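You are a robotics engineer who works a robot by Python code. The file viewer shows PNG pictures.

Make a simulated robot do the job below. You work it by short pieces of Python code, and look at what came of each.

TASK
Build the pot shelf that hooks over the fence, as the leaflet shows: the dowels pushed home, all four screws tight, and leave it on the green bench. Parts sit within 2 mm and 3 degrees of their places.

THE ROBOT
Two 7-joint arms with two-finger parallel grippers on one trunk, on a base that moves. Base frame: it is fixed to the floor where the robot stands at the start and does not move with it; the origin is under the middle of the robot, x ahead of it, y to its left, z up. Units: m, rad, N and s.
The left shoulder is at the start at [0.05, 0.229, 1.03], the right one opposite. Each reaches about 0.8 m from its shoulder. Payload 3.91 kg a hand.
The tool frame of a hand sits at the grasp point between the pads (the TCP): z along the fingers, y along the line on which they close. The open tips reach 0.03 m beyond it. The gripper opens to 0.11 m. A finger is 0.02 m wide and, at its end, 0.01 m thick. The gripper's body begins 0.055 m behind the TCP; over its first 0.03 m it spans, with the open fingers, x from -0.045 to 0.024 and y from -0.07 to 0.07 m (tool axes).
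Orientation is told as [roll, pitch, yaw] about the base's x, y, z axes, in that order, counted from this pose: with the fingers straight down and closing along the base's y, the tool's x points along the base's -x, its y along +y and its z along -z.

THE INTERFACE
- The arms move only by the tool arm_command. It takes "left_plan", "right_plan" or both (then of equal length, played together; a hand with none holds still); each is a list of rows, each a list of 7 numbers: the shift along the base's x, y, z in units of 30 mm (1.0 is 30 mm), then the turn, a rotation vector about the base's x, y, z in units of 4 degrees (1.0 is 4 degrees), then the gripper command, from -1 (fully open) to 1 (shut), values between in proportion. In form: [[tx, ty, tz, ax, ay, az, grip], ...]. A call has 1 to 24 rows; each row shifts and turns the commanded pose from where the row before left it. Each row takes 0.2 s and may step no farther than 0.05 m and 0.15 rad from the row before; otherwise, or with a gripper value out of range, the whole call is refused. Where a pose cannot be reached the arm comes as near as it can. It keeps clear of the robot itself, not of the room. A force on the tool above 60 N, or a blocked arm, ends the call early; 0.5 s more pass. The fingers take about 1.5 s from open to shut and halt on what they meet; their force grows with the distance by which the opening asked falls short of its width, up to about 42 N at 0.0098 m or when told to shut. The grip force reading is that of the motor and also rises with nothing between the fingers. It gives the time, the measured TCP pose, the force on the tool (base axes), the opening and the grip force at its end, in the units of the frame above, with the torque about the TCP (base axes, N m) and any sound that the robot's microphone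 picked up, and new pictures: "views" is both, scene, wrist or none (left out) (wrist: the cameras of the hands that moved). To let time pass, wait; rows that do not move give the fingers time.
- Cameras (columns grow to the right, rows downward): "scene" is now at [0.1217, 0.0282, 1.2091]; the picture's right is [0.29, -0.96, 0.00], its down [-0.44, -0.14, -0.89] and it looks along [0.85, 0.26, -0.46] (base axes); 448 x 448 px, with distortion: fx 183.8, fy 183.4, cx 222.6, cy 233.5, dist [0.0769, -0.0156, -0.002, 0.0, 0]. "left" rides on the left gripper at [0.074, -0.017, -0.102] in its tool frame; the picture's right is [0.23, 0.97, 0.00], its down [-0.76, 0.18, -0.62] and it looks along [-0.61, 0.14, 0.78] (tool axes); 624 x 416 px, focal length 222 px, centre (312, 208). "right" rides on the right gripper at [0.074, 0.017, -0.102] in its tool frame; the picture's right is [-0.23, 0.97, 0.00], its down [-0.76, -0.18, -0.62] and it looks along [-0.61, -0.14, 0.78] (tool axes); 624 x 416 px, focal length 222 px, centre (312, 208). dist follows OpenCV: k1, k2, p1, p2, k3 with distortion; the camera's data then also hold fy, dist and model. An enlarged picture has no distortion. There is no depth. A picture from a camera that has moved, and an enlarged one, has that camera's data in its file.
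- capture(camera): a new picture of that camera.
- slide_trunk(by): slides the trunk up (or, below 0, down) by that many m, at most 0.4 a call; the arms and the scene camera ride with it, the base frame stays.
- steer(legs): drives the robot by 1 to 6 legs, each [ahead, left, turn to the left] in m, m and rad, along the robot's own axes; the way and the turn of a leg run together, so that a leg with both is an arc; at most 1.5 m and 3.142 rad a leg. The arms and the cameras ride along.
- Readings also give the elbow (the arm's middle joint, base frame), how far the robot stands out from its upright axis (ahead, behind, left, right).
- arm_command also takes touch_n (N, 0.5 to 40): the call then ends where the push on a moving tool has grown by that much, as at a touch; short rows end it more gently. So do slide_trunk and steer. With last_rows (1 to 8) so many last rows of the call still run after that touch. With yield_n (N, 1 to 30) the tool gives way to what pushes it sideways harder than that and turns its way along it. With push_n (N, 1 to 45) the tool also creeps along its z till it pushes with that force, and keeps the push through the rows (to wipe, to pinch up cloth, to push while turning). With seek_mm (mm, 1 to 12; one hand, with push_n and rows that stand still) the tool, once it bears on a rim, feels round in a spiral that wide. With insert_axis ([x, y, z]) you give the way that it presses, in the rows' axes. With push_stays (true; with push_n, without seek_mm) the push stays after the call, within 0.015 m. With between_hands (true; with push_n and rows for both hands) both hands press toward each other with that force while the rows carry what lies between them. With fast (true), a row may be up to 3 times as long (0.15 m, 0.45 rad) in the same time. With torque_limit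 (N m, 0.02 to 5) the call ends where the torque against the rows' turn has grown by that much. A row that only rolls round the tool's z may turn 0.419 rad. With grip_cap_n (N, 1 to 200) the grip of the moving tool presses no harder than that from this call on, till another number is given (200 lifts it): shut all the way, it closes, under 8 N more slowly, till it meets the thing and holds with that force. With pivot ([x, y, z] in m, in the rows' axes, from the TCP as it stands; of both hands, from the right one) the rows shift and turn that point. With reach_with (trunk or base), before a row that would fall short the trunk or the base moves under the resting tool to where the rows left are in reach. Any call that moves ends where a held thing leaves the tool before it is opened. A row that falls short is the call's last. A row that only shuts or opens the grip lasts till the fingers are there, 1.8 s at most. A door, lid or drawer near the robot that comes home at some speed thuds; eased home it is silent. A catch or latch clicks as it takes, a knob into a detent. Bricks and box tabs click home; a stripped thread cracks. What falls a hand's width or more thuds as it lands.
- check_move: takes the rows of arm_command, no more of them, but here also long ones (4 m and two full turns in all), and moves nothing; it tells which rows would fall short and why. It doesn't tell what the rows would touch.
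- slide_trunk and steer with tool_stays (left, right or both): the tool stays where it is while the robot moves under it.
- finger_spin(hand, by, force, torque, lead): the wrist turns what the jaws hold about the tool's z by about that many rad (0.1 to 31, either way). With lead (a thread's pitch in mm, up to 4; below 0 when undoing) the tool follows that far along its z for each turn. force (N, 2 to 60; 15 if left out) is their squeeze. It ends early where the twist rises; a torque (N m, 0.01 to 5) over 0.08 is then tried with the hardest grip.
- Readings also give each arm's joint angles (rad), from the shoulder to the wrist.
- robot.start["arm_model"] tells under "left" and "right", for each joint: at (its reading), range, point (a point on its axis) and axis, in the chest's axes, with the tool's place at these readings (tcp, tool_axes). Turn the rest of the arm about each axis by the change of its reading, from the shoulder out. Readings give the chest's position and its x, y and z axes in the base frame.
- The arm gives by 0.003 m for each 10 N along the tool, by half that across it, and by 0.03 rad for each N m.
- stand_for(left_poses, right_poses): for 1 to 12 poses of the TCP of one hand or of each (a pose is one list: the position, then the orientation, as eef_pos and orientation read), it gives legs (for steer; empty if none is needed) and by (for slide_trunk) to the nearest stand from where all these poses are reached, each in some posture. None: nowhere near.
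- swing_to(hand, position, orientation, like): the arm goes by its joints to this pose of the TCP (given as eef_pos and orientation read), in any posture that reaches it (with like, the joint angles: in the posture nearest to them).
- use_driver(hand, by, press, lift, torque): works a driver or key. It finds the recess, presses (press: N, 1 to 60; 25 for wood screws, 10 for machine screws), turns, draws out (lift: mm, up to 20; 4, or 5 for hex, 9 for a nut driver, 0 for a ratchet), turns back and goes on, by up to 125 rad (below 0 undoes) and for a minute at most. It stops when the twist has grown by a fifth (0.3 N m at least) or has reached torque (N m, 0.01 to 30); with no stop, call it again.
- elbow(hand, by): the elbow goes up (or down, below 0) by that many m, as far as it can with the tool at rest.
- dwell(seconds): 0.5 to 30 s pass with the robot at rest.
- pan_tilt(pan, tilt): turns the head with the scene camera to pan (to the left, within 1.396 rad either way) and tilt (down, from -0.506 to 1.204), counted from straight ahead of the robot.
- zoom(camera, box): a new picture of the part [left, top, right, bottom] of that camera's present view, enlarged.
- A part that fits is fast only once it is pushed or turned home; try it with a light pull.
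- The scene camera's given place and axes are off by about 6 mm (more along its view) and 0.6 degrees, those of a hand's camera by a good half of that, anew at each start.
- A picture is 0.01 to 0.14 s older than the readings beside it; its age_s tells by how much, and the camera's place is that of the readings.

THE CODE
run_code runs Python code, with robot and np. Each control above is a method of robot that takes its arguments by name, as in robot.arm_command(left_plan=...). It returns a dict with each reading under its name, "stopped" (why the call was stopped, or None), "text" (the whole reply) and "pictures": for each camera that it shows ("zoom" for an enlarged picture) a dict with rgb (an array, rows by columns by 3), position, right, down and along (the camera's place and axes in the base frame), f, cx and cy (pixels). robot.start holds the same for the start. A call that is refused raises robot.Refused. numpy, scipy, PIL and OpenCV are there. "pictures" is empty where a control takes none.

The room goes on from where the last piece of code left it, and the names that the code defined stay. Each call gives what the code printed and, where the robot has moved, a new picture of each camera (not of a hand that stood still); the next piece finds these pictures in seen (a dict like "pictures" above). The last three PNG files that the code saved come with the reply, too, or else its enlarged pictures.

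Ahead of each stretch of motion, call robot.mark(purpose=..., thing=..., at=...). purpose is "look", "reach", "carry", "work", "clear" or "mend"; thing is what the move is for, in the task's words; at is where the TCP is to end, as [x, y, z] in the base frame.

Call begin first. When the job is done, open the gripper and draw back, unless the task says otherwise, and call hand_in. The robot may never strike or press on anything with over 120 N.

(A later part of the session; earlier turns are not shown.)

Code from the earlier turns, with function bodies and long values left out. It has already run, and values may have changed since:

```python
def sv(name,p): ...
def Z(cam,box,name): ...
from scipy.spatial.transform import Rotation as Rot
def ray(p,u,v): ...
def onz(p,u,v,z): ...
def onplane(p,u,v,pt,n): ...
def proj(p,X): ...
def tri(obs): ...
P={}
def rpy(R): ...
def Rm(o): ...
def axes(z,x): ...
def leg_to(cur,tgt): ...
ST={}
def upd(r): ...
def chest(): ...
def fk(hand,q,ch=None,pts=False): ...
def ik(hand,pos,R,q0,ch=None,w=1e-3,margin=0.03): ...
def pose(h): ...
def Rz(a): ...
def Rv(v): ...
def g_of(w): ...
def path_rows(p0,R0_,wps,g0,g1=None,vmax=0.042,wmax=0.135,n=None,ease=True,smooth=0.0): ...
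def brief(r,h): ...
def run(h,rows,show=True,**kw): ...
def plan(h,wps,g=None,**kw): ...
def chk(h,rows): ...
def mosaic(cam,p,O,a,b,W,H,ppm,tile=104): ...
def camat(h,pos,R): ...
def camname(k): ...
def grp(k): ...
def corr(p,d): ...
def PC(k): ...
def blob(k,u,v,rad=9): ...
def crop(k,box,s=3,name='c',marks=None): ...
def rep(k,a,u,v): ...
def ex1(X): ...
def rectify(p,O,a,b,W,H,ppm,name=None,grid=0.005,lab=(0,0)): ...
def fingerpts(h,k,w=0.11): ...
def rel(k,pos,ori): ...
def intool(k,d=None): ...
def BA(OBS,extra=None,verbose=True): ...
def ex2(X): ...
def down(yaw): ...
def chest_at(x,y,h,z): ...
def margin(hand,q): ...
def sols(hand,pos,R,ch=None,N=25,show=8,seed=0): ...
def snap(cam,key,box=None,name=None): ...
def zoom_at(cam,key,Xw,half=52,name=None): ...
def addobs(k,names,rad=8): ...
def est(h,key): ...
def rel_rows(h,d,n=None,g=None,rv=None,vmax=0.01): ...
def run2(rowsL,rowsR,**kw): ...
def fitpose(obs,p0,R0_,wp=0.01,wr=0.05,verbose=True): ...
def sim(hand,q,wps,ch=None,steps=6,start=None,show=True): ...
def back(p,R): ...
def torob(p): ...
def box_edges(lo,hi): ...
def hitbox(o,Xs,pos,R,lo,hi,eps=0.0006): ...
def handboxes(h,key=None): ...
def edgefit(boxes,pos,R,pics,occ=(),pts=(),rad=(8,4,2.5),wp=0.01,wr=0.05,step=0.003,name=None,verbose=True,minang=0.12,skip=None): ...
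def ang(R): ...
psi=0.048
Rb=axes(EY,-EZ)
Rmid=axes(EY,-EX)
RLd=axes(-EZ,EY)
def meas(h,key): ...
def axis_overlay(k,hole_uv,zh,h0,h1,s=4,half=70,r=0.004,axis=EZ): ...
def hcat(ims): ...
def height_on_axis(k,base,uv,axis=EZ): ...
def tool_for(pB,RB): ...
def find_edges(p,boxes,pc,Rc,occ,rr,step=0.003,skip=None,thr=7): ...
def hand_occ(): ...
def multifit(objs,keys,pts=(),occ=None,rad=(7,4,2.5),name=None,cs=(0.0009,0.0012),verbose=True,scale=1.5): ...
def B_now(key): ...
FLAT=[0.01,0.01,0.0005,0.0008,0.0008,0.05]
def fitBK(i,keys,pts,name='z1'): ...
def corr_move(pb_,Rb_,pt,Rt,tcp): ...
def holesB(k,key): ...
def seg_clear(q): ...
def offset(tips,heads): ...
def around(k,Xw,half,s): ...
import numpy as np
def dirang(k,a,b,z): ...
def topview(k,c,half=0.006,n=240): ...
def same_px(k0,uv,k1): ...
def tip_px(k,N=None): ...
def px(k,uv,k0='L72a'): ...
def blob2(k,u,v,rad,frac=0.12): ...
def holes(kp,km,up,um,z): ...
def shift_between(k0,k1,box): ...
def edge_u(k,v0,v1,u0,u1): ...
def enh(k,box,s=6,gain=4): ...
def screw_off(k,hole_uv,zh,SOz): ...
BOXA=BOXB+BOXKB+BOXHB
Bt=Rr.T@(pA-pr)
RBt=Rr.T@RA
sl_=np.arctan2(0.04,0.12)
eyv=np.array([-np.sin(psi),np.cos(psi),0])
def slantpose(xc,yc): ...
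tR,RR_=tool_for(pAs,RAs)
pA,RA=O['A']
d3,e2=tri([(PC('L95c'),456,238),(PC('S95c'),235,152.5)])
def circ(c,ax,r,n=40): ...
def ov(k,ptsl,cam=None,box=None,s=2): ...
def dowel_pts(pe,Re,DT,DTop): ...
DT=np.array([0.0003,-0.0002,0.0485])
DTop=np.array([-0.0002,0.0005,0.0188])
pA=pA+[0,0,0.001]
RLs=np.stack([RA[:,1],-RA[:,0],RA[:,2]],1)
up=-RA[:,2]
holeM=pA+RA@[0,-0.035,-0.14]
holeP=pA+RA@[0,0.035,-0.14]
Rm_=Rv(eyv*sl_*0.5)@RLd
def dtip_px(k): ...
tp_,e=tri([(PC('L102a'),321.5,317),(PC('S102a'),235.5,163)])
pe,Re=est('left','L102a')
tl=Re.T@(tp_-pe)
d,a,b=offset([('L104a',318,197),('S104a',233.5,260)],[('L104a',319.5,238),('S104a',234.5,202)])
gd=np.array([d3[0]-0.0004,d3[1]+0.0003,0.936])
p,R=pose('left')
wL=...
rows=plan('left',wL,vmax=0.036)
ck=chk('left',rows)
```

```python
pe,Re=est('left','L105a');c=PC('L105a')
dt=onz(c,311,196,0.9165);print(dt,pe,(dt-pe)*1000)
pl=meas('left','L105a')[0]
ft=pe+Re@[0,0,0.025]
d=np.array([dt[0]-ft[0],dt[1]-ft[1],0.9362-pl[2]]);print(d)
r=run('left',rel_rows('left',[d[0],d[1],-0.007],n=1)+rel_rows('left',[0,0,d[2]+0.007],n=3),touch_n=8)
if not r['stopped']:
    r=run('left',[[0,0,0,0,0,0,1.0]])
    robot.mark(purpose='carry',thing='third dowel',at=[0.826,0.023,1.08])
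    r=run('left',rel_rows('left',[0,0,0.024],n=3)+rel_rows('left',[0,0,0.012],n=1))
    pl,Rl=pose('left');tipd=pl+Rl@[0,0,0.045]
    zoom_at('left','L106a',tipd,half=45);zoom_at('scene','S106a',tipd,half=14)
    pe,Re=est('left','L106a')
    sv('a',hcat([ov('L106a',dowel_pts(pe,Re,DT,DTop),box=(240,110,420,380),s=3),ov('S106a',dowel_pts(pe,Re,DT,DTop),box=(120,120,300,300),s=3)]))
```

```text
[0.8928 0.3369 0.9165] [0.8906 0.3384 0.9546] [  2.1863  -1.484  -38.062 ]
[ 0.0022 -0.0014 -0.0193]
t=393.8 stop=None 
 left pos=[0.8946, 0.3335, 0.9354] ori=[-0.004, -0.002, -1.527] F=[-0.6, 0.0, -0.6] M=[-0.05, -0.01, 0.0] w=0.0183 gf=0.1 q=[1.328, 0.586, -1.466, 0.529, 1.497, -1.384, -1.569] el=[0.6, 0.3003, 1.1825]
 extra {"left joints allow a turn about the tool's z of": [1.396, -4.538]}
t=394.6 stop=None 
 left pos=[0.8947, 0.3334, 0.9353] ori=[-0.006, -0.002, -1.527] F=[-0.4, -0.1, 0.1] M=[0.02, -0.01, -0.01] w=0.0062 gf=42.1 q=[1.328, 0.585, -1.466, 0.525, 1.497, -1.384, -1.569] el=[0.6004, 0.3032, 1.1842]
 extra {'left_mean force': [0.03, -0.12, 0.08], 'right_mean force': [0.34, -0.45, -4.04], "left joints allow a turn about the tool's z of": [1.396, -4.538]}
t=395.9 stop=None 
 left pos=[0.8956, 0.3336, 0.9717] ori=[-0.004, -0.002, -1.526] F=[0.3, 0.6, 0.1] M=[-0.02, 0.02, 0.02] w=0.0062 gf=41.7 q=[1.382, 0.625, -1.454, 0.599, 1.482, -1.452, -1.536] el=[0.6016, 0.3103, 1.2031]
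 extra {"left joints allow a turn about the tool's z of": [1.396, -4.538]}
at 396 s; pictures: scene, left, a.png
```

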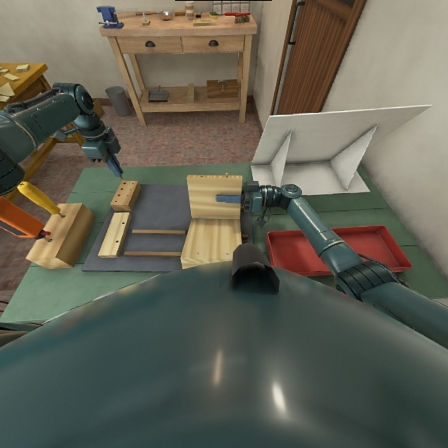

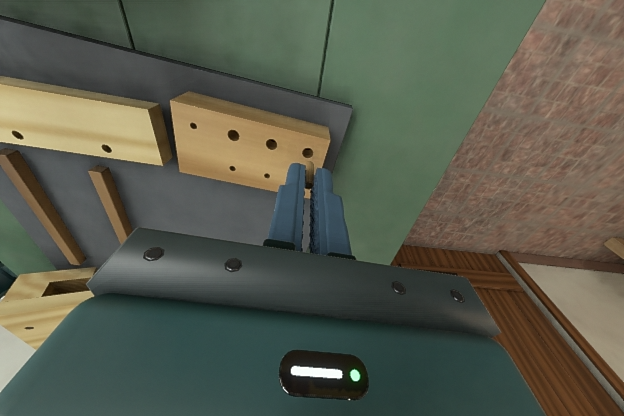

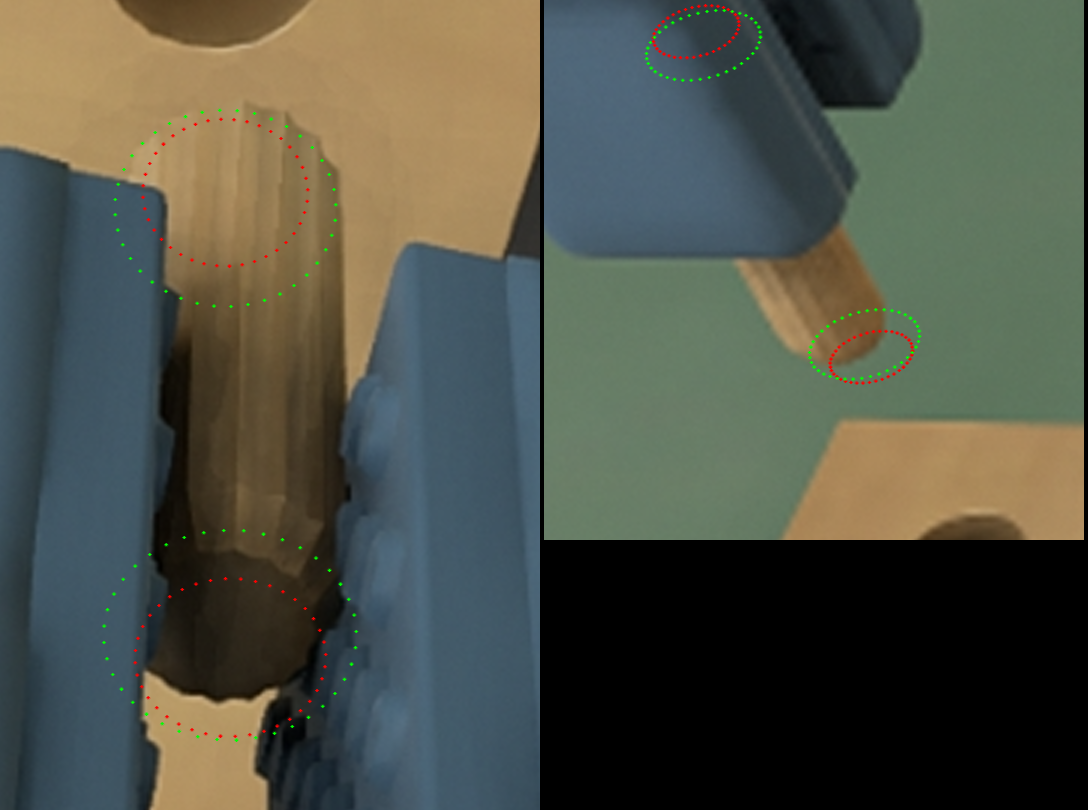

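```python
DT=np.array([0.0009,0.0,0.0484]);DTop=np.array([0.001,0.0005,0.0186])
hv=holeP+up*0.008-RLs@DT
wL=[(np.array([0.862,0.24,1.055]),Rm_),(hv+up*0.018+[0,0.10,0],RLs),(hv+up*0.011+[0,0.008,0],RLs),(hv,RLs)]
q=sim('left',np.array(ST['left_joint angles']),wL)
rows=plan('left',wL,vmax=0.032);ck=chk('left',rows)
if 'every row is in reach' in ck['text']:
    r=run('left',rows)
    zoom_at('left','L107a',holeP,half=45);zoom_at('scene','S107a',holeP+up*0.006,half=14)
    sv('a',hcat([P['L107a']['rgb'],P['S107a']['rgb'][:416]]));print(dtip_px('L107a'))
```

```text
[0.862 0.24  1.055] [ 1.51  0.64 -1.45  0.93  1.54 -1.76 -1.2 ] m 0.25 err 0.0 el [0.601 0.315 1.233]
[0.833 0.124 1.096] [ 1.56  0.45 -1.43  0.98  1.67 -1.94 -0.94] m 0.06 err 0.0 el [0.627 0.263 1.245]
[0.831 0.032 1.089] [ 1.55  0.25 -1.42  0.9   1.68 -1.91 -0.82] m 0.07 err 0.0 el [0.643 0.203 1.242]
[0.828 0.024 1.078] [ 1.53  0.24 -1.43  0.92  1.68 -1.89 -0.8 ] m 0.1 err 0.0 el [0.643 0.201 1.236]
every row is in reach
t=399.1 stop=None 
 left pos=[0.8273, 0.0228, 1.0794] ori=[-0.318, 0.001, -1.528] F=[0.4, -0.6, 0.0] M=[0.03, -0.01, 0.05] w=0.0062 gf=42.4 q=[1.569, 0.248, -1.518, 0.93, 1.759, -1.841, -0.792] el=[0.6438, 0.2045, 1.2485]
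 extra {"left joints allow a turn about the tool's z of": [2.094, -3.84]}
[310.5432 239.158 ]
at 399 s; pictures: scene, left, a.png
```

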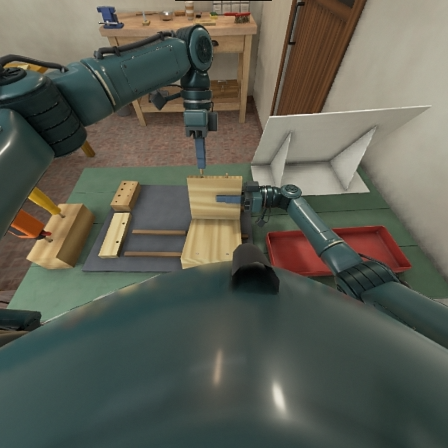

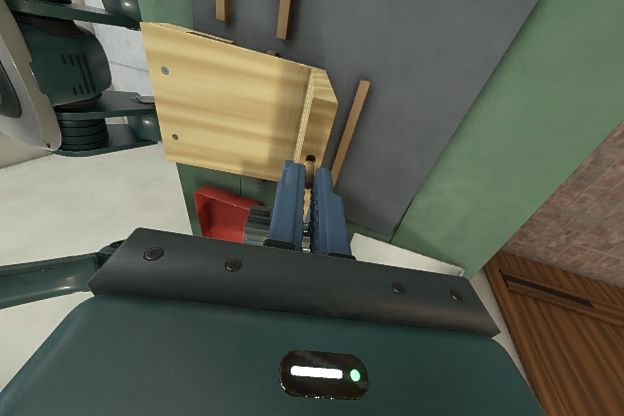

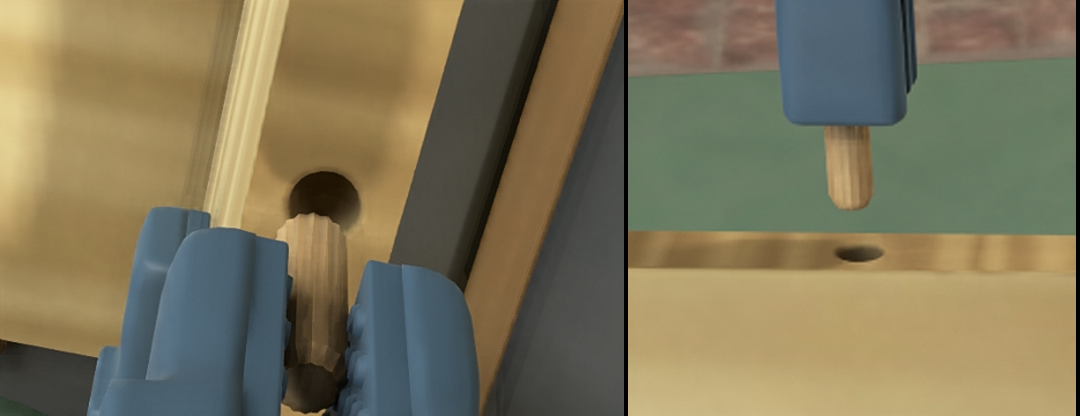

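```python
d,a,b=offset([('L107a',*dtip_px('L107a')),('S107a',223,204.5)],[('L107a',324.5,202),('S107a',231.5,253.5)])
dl=RLs.T@d;print('in slant frame',dl*1000)
lat=RLs@[dl[0],dl[1],0]
p0=meas('left','L107a')[0]+d
robot.mark(purpose='work',thing='third dowel',at=[float(x) for x in p0-up*0.007])
r=run('left',rel_rows('left',lat-up*0.004,n=1)+rel_rows('left',-up*(dl[2]-0.004+0.014),n=10),touch_n=10)
zoom_at('left','L108a',holeP,half=45);zoom_at('scene','S108a',holeP+up*0.006,half=14)
print('depth',(p0-meas('left','L108a')[0])@up)
sv('a',hcat([P['L108a']['rgb'],P['S108a']['rgb'][:416]]))
```

```text
tip [0.8123 0.0239 1.0329] [0.0003, 0.0003] target [0.8108 0.0234 1.023 ] [0.0006, 0.0006] target-tip mm [-1.49 -0.46 -9.87]
in slant frame [-0.3977  1.6624  9.85  ]
t=401.8 stop=stopped in row 11 (left hand): the force on the tool changed by as much as was asked; the commanded pose now lies on the row's line, as far along as the tool got 
 left pos=[0.8243, 0.0213, 1.0644] ori=[-0.318, 0.002, -1.526] F=[-0.2, -0.3, -0.5] M=[-0.04, 0.09, 0.01] w=0.0062 gf=41.9 q=[1.539, 0.255, -1.517, 0.946, 1.742, -1.82, -0.785] el=[0.6415, 0.2034, 1.2375]
 extra {"left joints allow a turn about the tool's z of": [2.094, -3.84], 'stopped in row 11 (left hand)': "the force on the tool changed by as much as was asked; the commanded pose now lies on the row's line, as far along as the tool got"}
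depth 0.005548893594134053
at 402 s; pictures: scene, left, a.png
```

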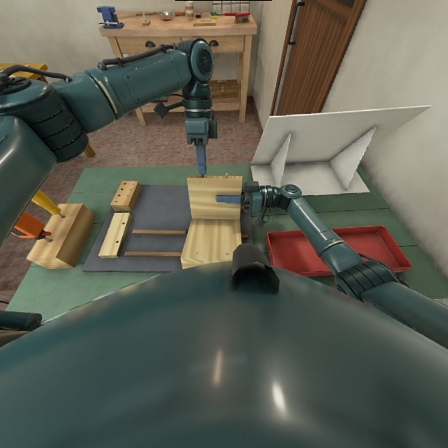

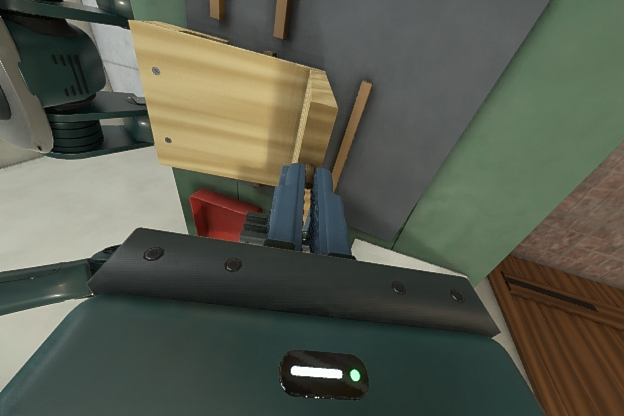

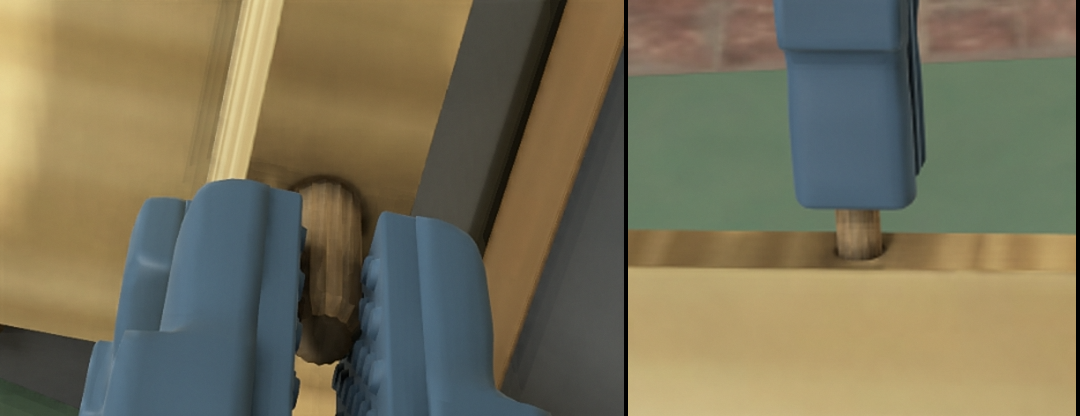

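```python
r=run('left',[[0,0,0,0,0,0,g_of(0.013)]],show=False)
r=run('left',rel_rows('left',up*0.017+[0,0.001,0],n=2))
zoom_at('scene','S109a',holeP+up*0.012,half=14);zoom_at('left','L109a',holeP,half=45)
sv('a',hcat([P['L109a']['rgb'],P['S109a']['rgb'][:416]]))
```

```text
t=403.1 stop=None 
 left pos=[0.8312, 0.0234, 1.0804] ori=[-0.32, 0.002, -1.526] F=[-0.6, 0.0, 0.1] M=[-0.01, -0.01, 0.0] w=0.0134 gf=0.1 q=[1.566, 0.236, -1.506, 0.894, 1.745, -1.855, -0.812] el=[0.6418, 0.1992, 1.2491]
 extra {"left joints allow a turn about the tool's z of": [2.094, -3.84]}
at 403 s; pictures: scene, left, a.png
```

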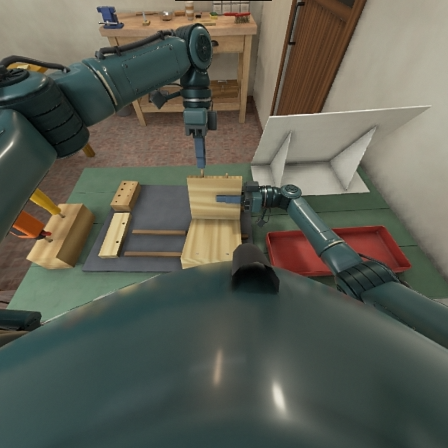

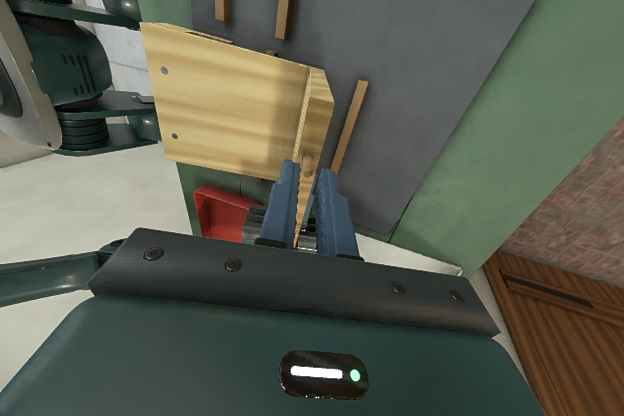

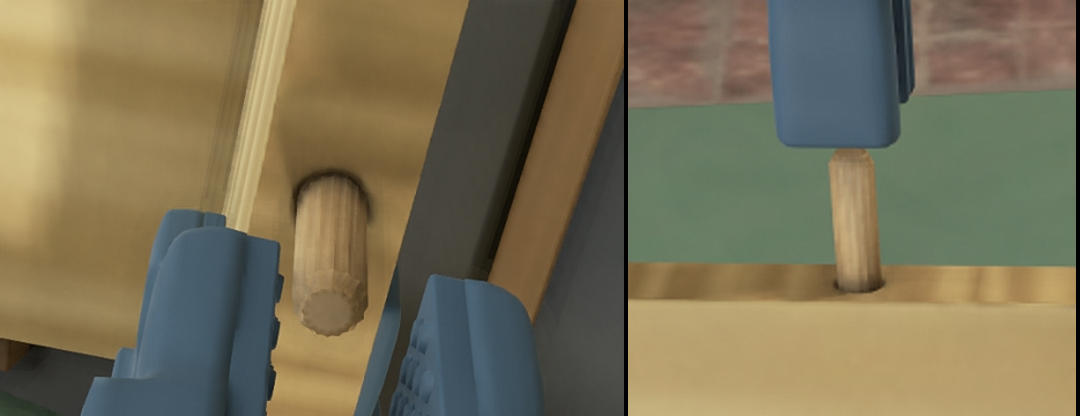

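```python
tp_,e=tri([(PC('L109a'),329,311),(PC('S109a'),223.5,154)]);pe,Re=est('left','L109a');tl=Re.T@(tp_-pe);print(tl,e,(tp_-holeP)@up)
if tl[2]>0.0325:
    r=run('left',rel_rows('left',Re@[tl[0],tl[1]+0.0005,0],n=1)+[[0,0,0,0,0,0,1.0]])
    r=run('left',[[0,0,0,0,0,0,1.0]]*17,push_n=45)
    zoom_at('scene','S110a',holeP+up*0.012,half=14);zoom_at('left','L110a',holeP,half=45);snap('right','R110')
    sv('a',hcat([P['L110a']['rgb'],P['S110a']['rgb'][:416]]));print((meas('left','L110a')[0]-holeP)@up-0.03)
```

```text
[-0.0011 -0.0003  0.0363] [0.0007, 0.0007] 0.02203997452669693
t=403.8 stop=None 
 left pos=[0.8302, 0.0242, 1.08] ori=[-0.32, 0.002, -1.526] F=[-0.6, -0.4, -0.3] M=[0.01, -0.05, -0.02] w=0.0002 gf=31.6 q=[1.566, 0.23, -1.506, 0.89, 1.744, -1.855, -0.812] el=[0.6447, 0.1962, 1.2472]
 extra {"left joints allow a turn about the tool's z of": [2.094, -3.84]}
t=407.4 stop=None 
 left pos=[0.8233, 0.0236, 1.0612] ori=[-0.302, -0.008, -1.522] F=[12.9, 2.3, 42.1] M=[0.06, 0.04, -0.04] w=0.0002 gf=30.7 q=[1.524, 0.272, -1.494, 0.976, 1.719, -1.81, -0.775] el=[0.6405, 0.2119, 1.2347]
 extra {'left_mean force': [9.56, 1.44, 31.49], 'right_mean force': [2.79, 0.81, -4.81], "left joints allow a turn about the tool's z of": [2.094, -3.84]}
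0.008791843643941616
at 407 s; pictures: scene, left, a.png
```

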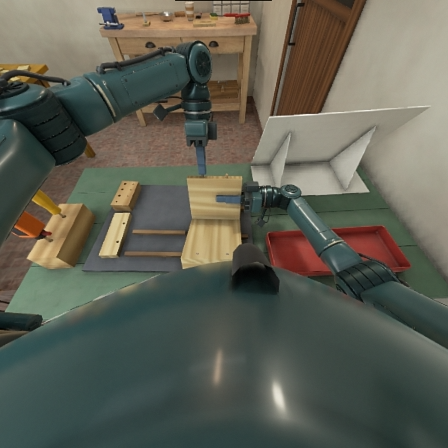

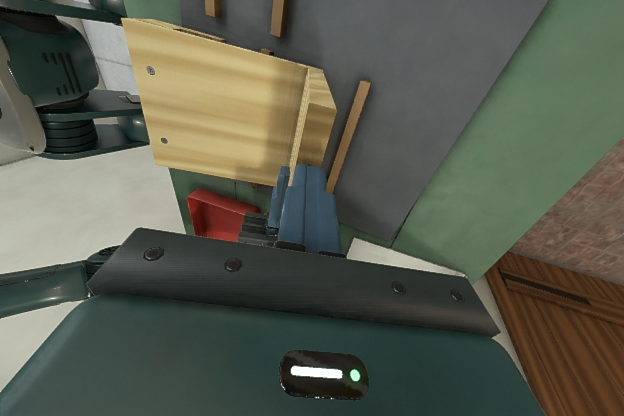

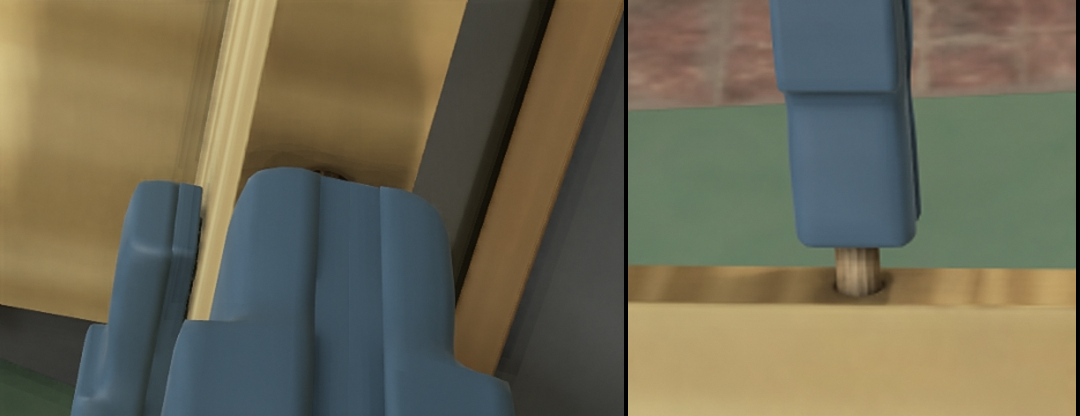

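```python
robot.mark(purpose='clear',thing='third dowel',at=[0.832,0.024,1.085])
r=run('left',rel_rows('left',up*0.030,n=2)+rel_rows('left',up*0.016,n=1,g=g_of(0.03)))
zoom_at('scene','S111a',(holeP+holeM)/2+up*0.006,half=20);zoom_at('scene','S111b',np.array([0.69,0.28,0.885]),half=36);snap('left','L111');snap('right','R111');snap('scene','S111')
def cyl(base,ax,h): return [(circ(base,ax,0.0042),(0,0,255)),(circ(base+ax*h,ax,0.003),(255,0,0))]
c=PC('S111a');print(proj(c,np.array([holeP,holeM])))
sv('a',hcat([crop('S111a',(40,180,160,280),5,None),crop('S111a',(300,180,420,280),5,None)]))
BOXL=[([-0.009,-0.08,-0.018],[0.041,0.08,0])]
pL0=np.array([0.68955,0.28135,0.8905]);RL0=Rz(0.104+np.pi/2)
O=multifit({'L':dict(boxes=BOXL,pos=pL0,R=RL0,sig=FLAT)},['S111b'],name='b');print(Rot.from_matrix(O['L'][1]).as_rotvec())
```

```text
t=408.5 stop=None 
 left pos=[0.8307, 0.023, 1.0832] ori=[-0.315, 0.008, -1.523] F=[0.0, -0.6, 0.4] M=[-0.01, 0.01, 0.01] w=0.0298 gf=0.1 q=[1.559, 0.227, -1.477, 0.888, 1.717, -1.873, -0.806] el=[0.6443, 0.1978, 1.2448]
 extra {"left joints allow a turn about the tool's z of": [2.094, -3.84]}
[[ 90.0304 242.0679]
 [360.6688 245.0818]]
n 227 med 0.06 {'S111': [0.0, -0.0, -0.1, -0.0, 0.2, -0.1]}
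L [0.6887 0.2816 0.8905] moved [-0.9  0.2 -0.   0.1 -0.  -1.1] sd [1.12 1.16 0.47 0.78 0.77 1.78]
[ 0.0001 -0.0001  1.6737]
at 409 s; pictures: scene, left, a.png, b.png
```

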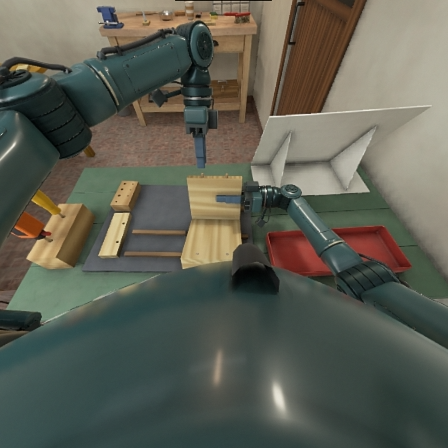

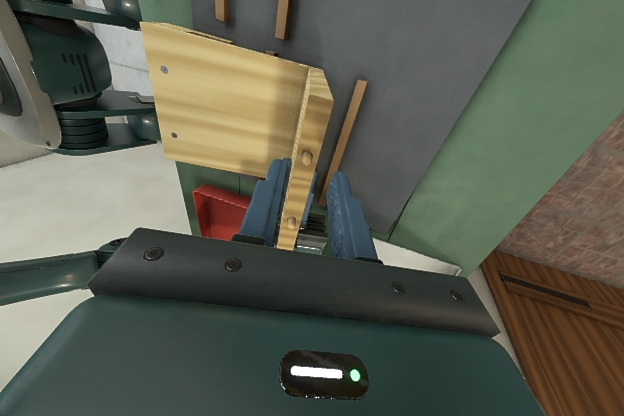

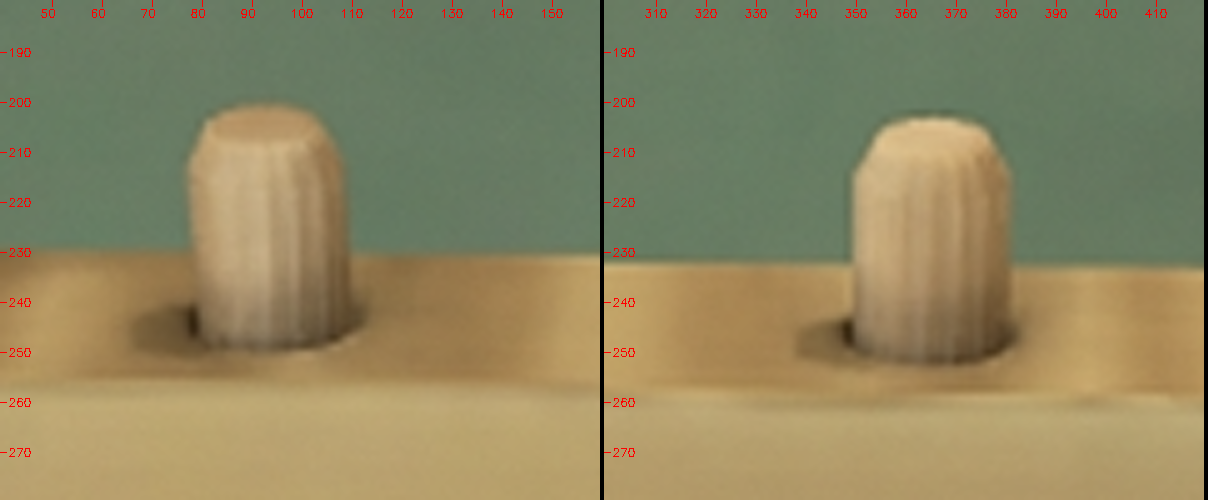

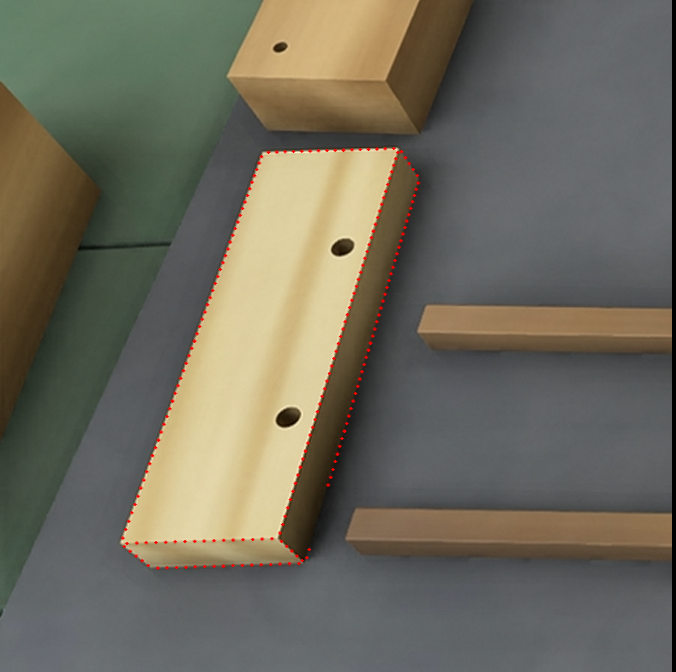

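```python
pL0,RL0=O['L'];yL=Rot.from_matrix(RL0).as_rotvec()[2];RL0=Rz(yL)
print(proj(PC('S111a'),np.array([holeP,holeP+up*0.01])))
pB,RB=B_now('R111')
zoom_at('scene','S111c',np.array([0.72,-0.04,0.95]),half=70)
O=multifit({'A':dict(boxes=BOXA,pos=pA,R=RA,sig=[0.003]*3+[0.02]*3)},['S111c','R111','L111'])
pA,RA=O['A'];pr,Rr=meas('right','R111');print('Bt',Rr.T@(pA-pr),Bt,Rot.from_matrix(Rr.T@RA@RBt.T).as_rotvec())
Bt=Rr.T@(pA-pr);RBt=Rr.T@RA
gL=pL0+RL0@[0.016,0.014,0.016];RLl=RL0@Rz(-psi)@RLd
qL=np.array(ST['left_joint angles']);qR=np.array(ST['right_joint angles'])
for xL in (0.745,):
    pLt=np.array([xL,0.15,0.8905]);tL=pLt+Rz(psi)@[0.016,0.014,0.016]
    q=sim('left',qL,[(np.array([0.78,0.15,1.07]),Rz(0.6)@RLd),(gL+[0,0,0.06],RLl),(gL,RLl),(gL+[0,0,0.04],RLl),(tL+[0,0,0.04],RLd),(tL,RLd),(pLt+[0,0.035,0.19],RLd)])
    pAa=pLt+[0,0,0.14];tRa,RRa=tool_for(pAa,Rz(psi))
    q=sim('right',qR,[(tR+[0,0,0.05],RR_),(np.array([0.79,-0.04,1.04]),Rmid),(tRa+[0,-0.08,0.05],RRa),(tRa+[0,0,0.02],RRa),(tRa,RRa)]);print(seg_clear(q))
```

```text
[[ 90.0304 242.0679]
 [ 87.277  204.0365]]
n 969 med 0.22 {'L111': [0.3, -0.5, -0.6, -0.6, 0.6, -0.3], 'R111': [-0.5, 1.3, -1.0, -0.5, 0.1, -0.0], 'S111': [-0.8, 0.7, -0.2, -1.1, -0.6, 0.7]}
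A [ 0.7662 -0.013   0.8913] moved [-1.2 -0.1 -0.7  0.4  4.8  2.4] sd [0.57 0.61 0.57 1.39 1.61 1.09]
Bt [ 0.0792 -0.0012  0.0336] [ 0.0788 -0.0008  0.0348] [ 0.0035  0.004  -0.0078]
[0.78 0.15 1.07] [ 1.53  0.82 -1.47  1.65  1.54 -1.64 -0.08] m 0.18 err 0.0 el [0.567 0.361 1.24 ]
[0.673 0.296 0.966] [ 1.3   1.36 -1.56  1.94  1.42 -1.35  0.72] m 0.4 err 0.0 el [0.424 0.45  1.225]
[0.673 0.296 0.906] [ 1.19  1.3  -1.63  1.86  1.34 -1.2   0.73] m 0.58 err 0.0 el [0.437 0.444 1.209]
[0.673 0.296 0.946] [ 1.26  1.34 -1.59  1.92  1.39 -1.3   0.73] m 0.59 err 0.0 el [0.428 0.448 1.22 ]
[0.76  0.165 0.946] [ 1.35  0.86 -1.62  1.67  1.4  -1.37 -0.68] m 0.62 err 0.0 el [0.551 0.371 1.2  ]
[0.76  0.165 0.906] [ 1.29  0.83 -1.65  1.61  1.36 -1.29 -0.69] m 0.65 err 0.0 el [0.554 0.365 1.184]
[0.745 0.185 1.08 ] [ 1.58  0.98 -1.51  1.8   1.59 -1.64 -0.68] m 0.37 err 0.0 el [0.531 0.395 1.251]
[ 0.793 -0.046  1.017] [ 0.65  0.18 -0.59  1.16  2.01 -1.18 -1.16] m 0.54 err 0.0 el [ 0.524 -0.353  1.013]
[ 0.79 -0.04  1.04] [ 0.72  0.26 -0.76  1.23  2.16 -1.07  0.1 ] m 0.59 err 0.0 el [ 0.537 -0.376  1.031]
[0.747 0.036 1.001] [ 0.76  0.23 -1.09  1.25  2.38 -0.8   1.51] m 0.48 err 0.0 el [ 0.544 -0.364  1.034]
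[0.747 0.116 0.971] [ 0.77 -0.03 -1.1   0.95  2.37 -0.8   1.38] m 0.37 err 0.0 el [ 0.549 -0.283  1.032]
[0.747 0.116 0.951] [ 0.75 -0.06 -1.08  0.87  2.38 -0.85  1.32] m 0.34 err 0.0 el [ 0.544 -0.273  1.029]
0.08321701039334643
at 409 s; pictures: 907_zoom.png
```

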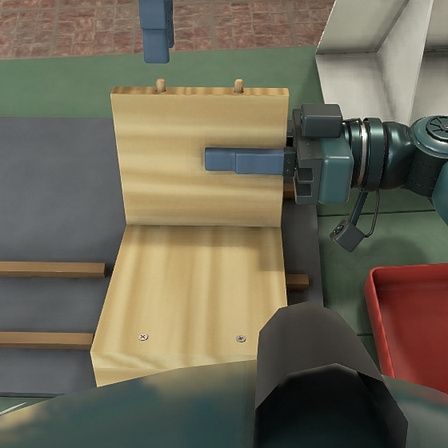

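```python
robot.mark(purpose='reach',thing='lip',at=[float(x) for x in gL])
wL=[(np.array([0.79,0.14,1.075]),Rz(0.45)@Rv(eyv*0.15)@RLd),(gL+[0.01,-0.015,0.085],RLl),(gL+[0,0,0.04],RLl)]
rows=plan('left',wL,g=g_of(0.068),vmax=0.036,wmax=0.13);ck=chk('left',rows);print(len(rows))
if 'every row is in reach' in ck['text']:
    r=run('left',rows)
    snap('left','L112');zoom_at('scene','S112b',np.array([0.69,0.28,0.885]),half=36)
    O=multifit({'L':dict(boxes=BOXL,pos=pL0,R=RL0,sig=FLAT)},['S112b','L112'],name='a');print(Rot.from_matrix(O['L'][1]).as_rotvec())
    pl,Rl=meas('left','L112');print(O['L'][1].T@(pl-O['L'][0]))
```

```text
every row is in reach
16
t=412.1 stop=None 
 left pos=[0.6717, 0.297, 0.9459] ori=[-0.007, -0.003, 0.103] F=[0.5, -0.1, -0.8] M=[0.04, -0.03, 0.01] w=0.068 gf=0.0 q=[1.216, 1.346, -1.548, 1.92, 1.382, -1.29, 0.723] el=[0.4269, 0.4478, 1.2212]
 extra {"left joints allow a turn about the tool's z of": [3.665, -2.269]}
n 371 med 0.07 {'L112': [0.1, 0.2, -0.3, -0.1, 0.1, -0.1], 'S112': [0.1, -0.0, -0.0, -0.2, 0.3, 0.1]}
L [0.6886 0.2814 0.8904] moved [-0.  -0.2 -0.1  0.1 -0.1 -0.4] sd [0.72 0.73 0.42 0.79 0.76 1.37]
[-0.     -0.0001  1.6733]
[0.017  0.015  0.0551]
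at 412 s; pictures: scene, left, a.png
```

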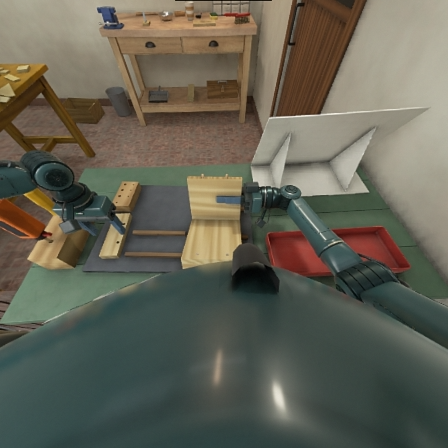

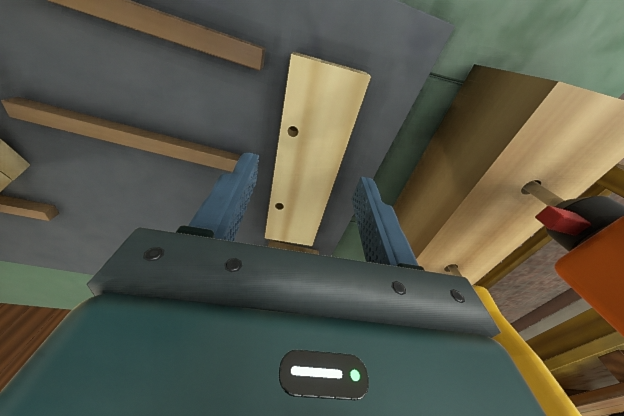

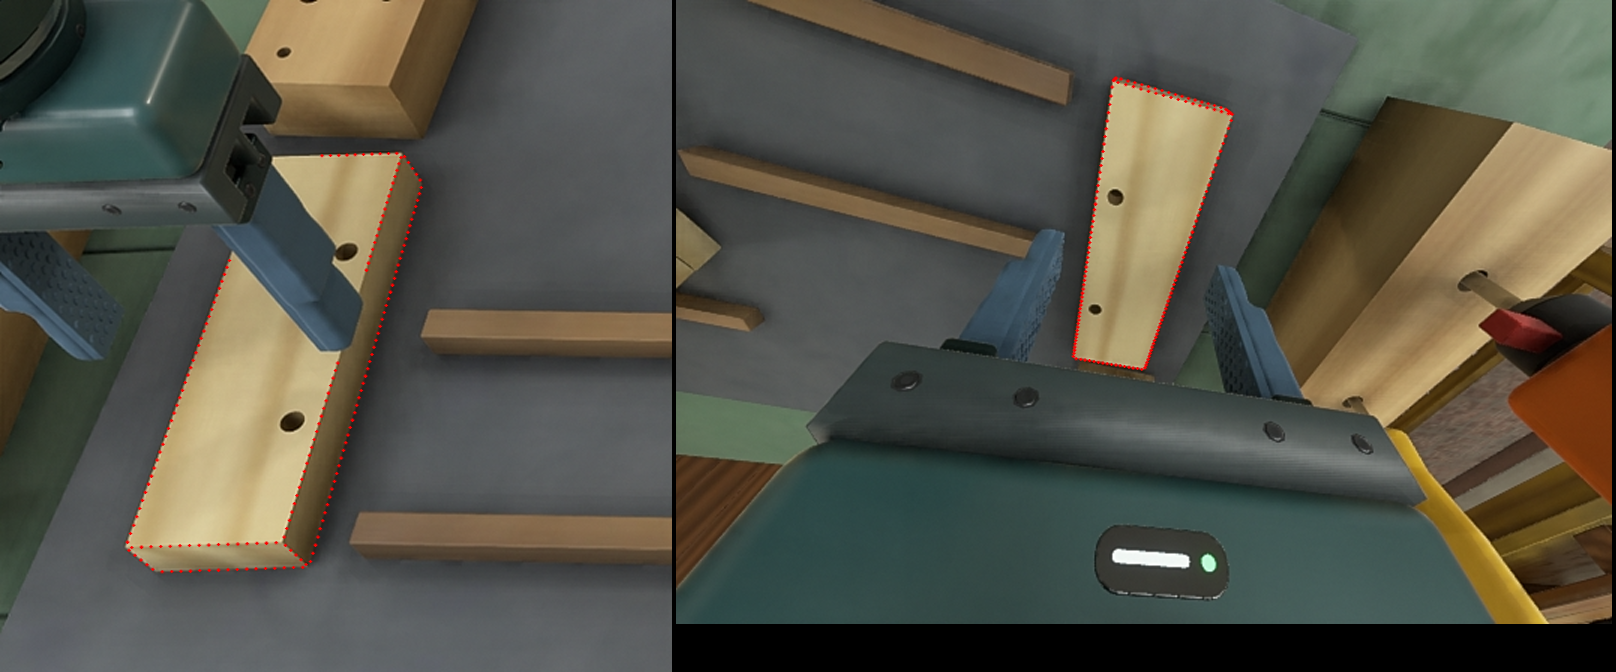

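```python
r=run('left',rel_rows('left',[0.0005,-0.001,-0.028],n=2)+rel_rows('left',[0,0,-0.0105],n=2))
r=run('left',[[0,0,0,0,0,0,1.0]])
snap('left','L113')
if 0.046<r['left_width']<0.053:
    pLt=np.array([0.745,0.168,0.8905]);tL=pLt+Rz(psi)@[0.016,0.0145,0.0165]
    robot.mark(purpose='carry',thing='lip',at=[float(x) for x in tL])
    p,R=pose('left')
    wL=[(p+[0,-0.003,0.045],RLl),(tL+[-0.004,0.008,0.042],RLd),(tL+[0,0,0.009],RLd)]
    r=run('left',plan('left',wL,vmax=0.028,wmax=0.13))
    snap('left','L114');zoom_at('scene','S114b',pLt+[0.01,0,0],half=45,name='a')
```

```text
t=413.3 stop=None 
 left pos=[0.6731, 0.2941, 0.9067] ori=[-0.007, -0.003, 0.103] F=[0.8, 0.3, 0.5] M=[0.0, 0.06, 0.01] w=0.068 gf=0.0 q=[1.143, 1.299, -1.58, 1.864, 1.33, -1.199, 0.731] el=[0.4342, 0.4433, 1.2097]
 extra {"left joints allow a turn about the tool's z of": [3.665, -2.269]}
t=414.4 stop=None 
 left pos=[0.6731, 0.2943, 0.9066] ori=[-0.005, -0.003, 0.103] F=[-0.6, -0.2, 0.6] M=[-0.03, -0.06, -0.02] w=0.0491 gf=42.4 q=[1.143, 1.299, -1.58, 1.862, 1.33, -1.201, 0.731] el=[0.4386, 0.4438, 1.2084]
 extra {'left_mean force': [-0.08, 0.03, -0.04], 'right_mean force': [0.47, -0.7, -2.97], "left joints allow a turn about the tool's z of": [3.665, -2.269]}
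t=418.3 stop=None 
 left pos=[0.7597, 0.183, 0.915] ori=[0.002, 0.002, -1.527] F=[1.2, 0.2, -1.3] M=[0.0, 0.01, -0.02] w=0.0491 gf=41.7 q=[1.302, 0.885, -1.653, 1.635, 1.372, -1.297, -0.721] el=[0.5434, 0.3743, 1.1926]
 extra {"left joints allow a turn about the tool's z of": [2.269, -3.665]}
at 418 s; pictures: scene, left, a.png
```

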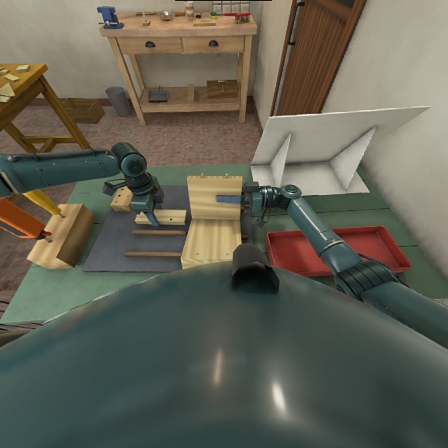

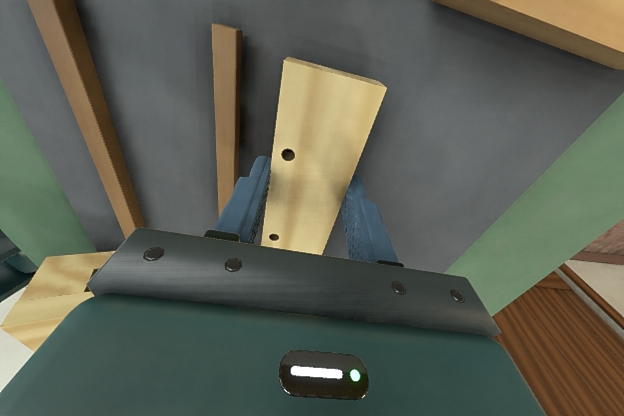

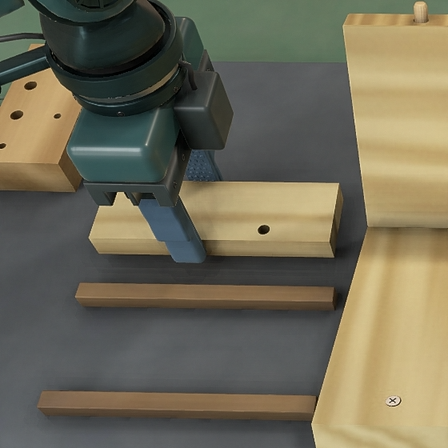

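```python
r=run('left',rel_rows('left',[0,0,-0.012],n=5),touch_n=3)
robot.mark(purpose='clear',thing='lip',at=[0.705,0.305,1.125])
r=run('left',[[0,0,0,0,0,0,g_of(0.061)]],show=False)
p,R=pose('left')
r=run('left',plan('left',[(p+[0,0,0.05],RLd)],vmax=0.03))
snap('left','L115')
rows=plan('left',[(np.array([0.735,0.24,1.06]),RLd),(np.array([0.705,0.305,1.125]),RLd)],vmax=0.038)
r=run('left',rows)
snap('left','L116');zoom_at('scene','S116b',pLt+[0.01,0,0],half=36);zoom_at('left','L116a',pLt+[0.01,0.03,0],half=90)
O=multifit({'L':dict(boxes=BOXL,pos=pLt,R=Rz(psi),sig=FLAT)},['S116b','L116a'],name='a');print(Rot.from_matrix(O['L'][1]).as_rotvec())
```

```text
t=419.9 stop=stopped in row 5 (left hand): the force on the tool changed by as much as was asked; the commanded pose now lies on the row's line, as far along as the tool got 
 left pos=[0.7597, 0.1849, 0.9064] ori=[0.002, 0.002, -1.525] F=[0.1, -0.3, -1.2] M=[-0.03, 0.0, 0.02] w=0.0491 gf=41.6 q=[1.286, 0.878, -1.653, 1.616, 1.363, -1.281, -0.73] el=[0.5425, 0.3752, 1.1868]
 extra {"left joints allow a turn about the tool's z of": [2.269, -3.665], 'stopped in row 5 (left hand)': "the force on the tool changed by as much as was asked; the commanded pose now lies on the row's line, as far along as the tool got"}
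t=421.5 stop=None 
 left pos=[0.76, 0.1832, 0.9544] ori=[0.003, 0.002, -1.525] F=[-0.8, -1.1, -0.7] M=[0.04, -0.01, 0.01] w=0.0612 gf=0.1 q=[1.356, 0.916, -1.606, 1.686, 1.41, -1.382, -0.717] el=[0.5426, 0.3844, 1.2048]
 extra {"left joints allow a turn about the tool's z of": [2.269, -3.665]}
t=423.4 stop=None 
 left pos=[0.7042, 0.3083, 1.1268] ori=[-0.007, -0.008, -1.529] F=[-0.3, 0.2, 0.3] M=[-0.01, 0.02, -0.02] w=0.0612 gf=0.0 q=[1.618, 1.304, -1.415, 1.82, 1.642, -1.763, -0.983] el=[0.4423, 0.4445, 1.262]
 extra {"left joints allow a turn about the tool's z of": [1.92, -3.84]}
n 456 med 0.08 {'L116': [-0.1, 0.6, -0.5, -0.5, -0.3, 0.0], 'S116': [-0.2, -0.0, 0.1, -0.1, -0.0, -0.3]}
L [0.7448 0.1694 0.8903] moved [-0.2  1.4 -0.2  0.2 -0.1  4.3] sd [0.76 0.75 0.42 0.76 0.78 1.25]
[ 0.0002 -0.0001  0.0523]
at 423 s; pictures: scene, left, a.png
```

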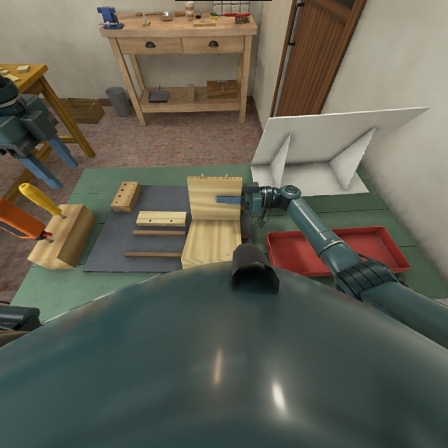

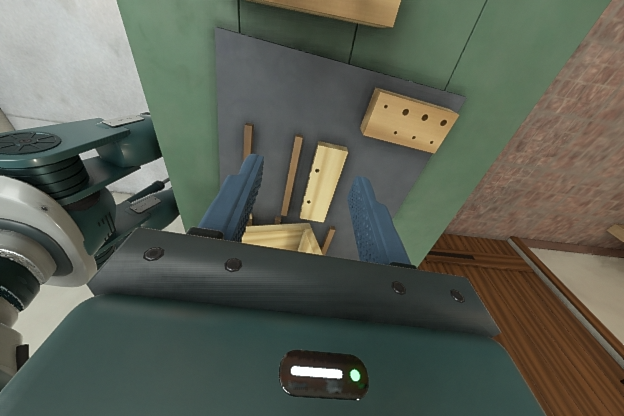

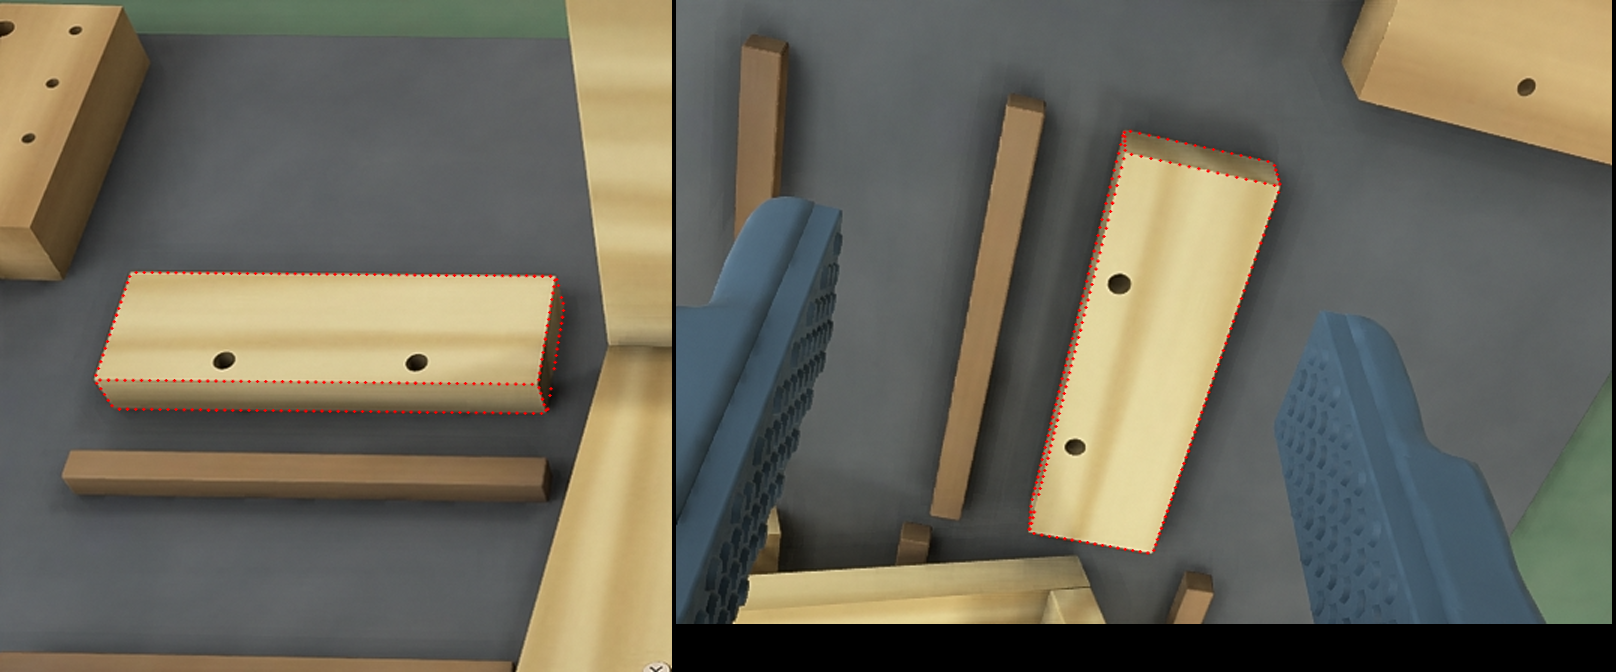

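```python
pL,RL=O['L'];yL=Rot.from_matrix(RL).as_rotvec()[2];RL=Rz(yL)
for uv in [(224/1.5,360/1.5),(416.5/1.5,362.5/1.5)]: print(RL.T@(onz(PC('S116b'),*blob('S116b',*uv,rad=12),pL[2])-pL))
pAa=pL+[0,0,0.14];tRa,RRa=tool_for(pAa,RL)
robot.mark(purpose='carry',thing='assembly onto the lip',at=[float(x) for x in tRa+[0,0,0.01]])
p,R=pose('right')
wR=[(p+[0,0,0.035],R),(np.array([0.785,-0.03,1.025]),Rv(eyv*0.9)@Rb),(np.array([0.775,0.0,1.03]),Rmid),(tRa+[0,-0.02,0.05],RRa),(tRa+[0,0,0.026],RRa)]
print(np.degrees(Rot.from_matrix(wR[1][1]@R.T).magnitude()),np.degrees(Rot.from_matrix(wR[2][1]@wR[1][1].T).magnitude()))
q=sim('right',np.array(ST['right_joint angles']),wR)
rows=plan('right',wR,vmax=0.025,wmax=0.115);print(len(rows));ck=chk('right',rows)
```

```text
[0.0001 0.0349 0.    ]
[-0.     -0.0352  0.    ]
32.2220583441318 38.433798438225914
[ 0.794 -0.048  1.002] [ 0.63  0.16 -0.59  1.11  2.02 -1.2  -1.21] m 0.54 err 0.0 el [ 0.523 -0.35   1.013]
[ 0.785 -0.03   1.025] [ 0.66  0.19 -0.68  1.2   2.06 -1.11 -0.58] m 0.57 err 0.0 el [ 0.527 -0.358  1.018]
[0.775 0.    1.03 ] [ 0.69  0.19 -0.79  1.24  2.11 -1.    0.09] m 0.59 err 0.0 el [ 0.534 -0.356  1.024]
[0.747 0.115 1.001] [ 0.79  0.   -1.11  1.05  2.33 -0.76  1.48] m 0.4 err 0.0 el [ 0.555 -0.294  1.04 ]
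[0.747 0.135 0.977] [ 0.78 -0.1  -1.09  0.89  2.34 -0.8   1.38] m 0.3 err 0.0 el [ 0.55  -0.264  1.039]
29
every row is in reach
at 423 s; pictures: scene
```

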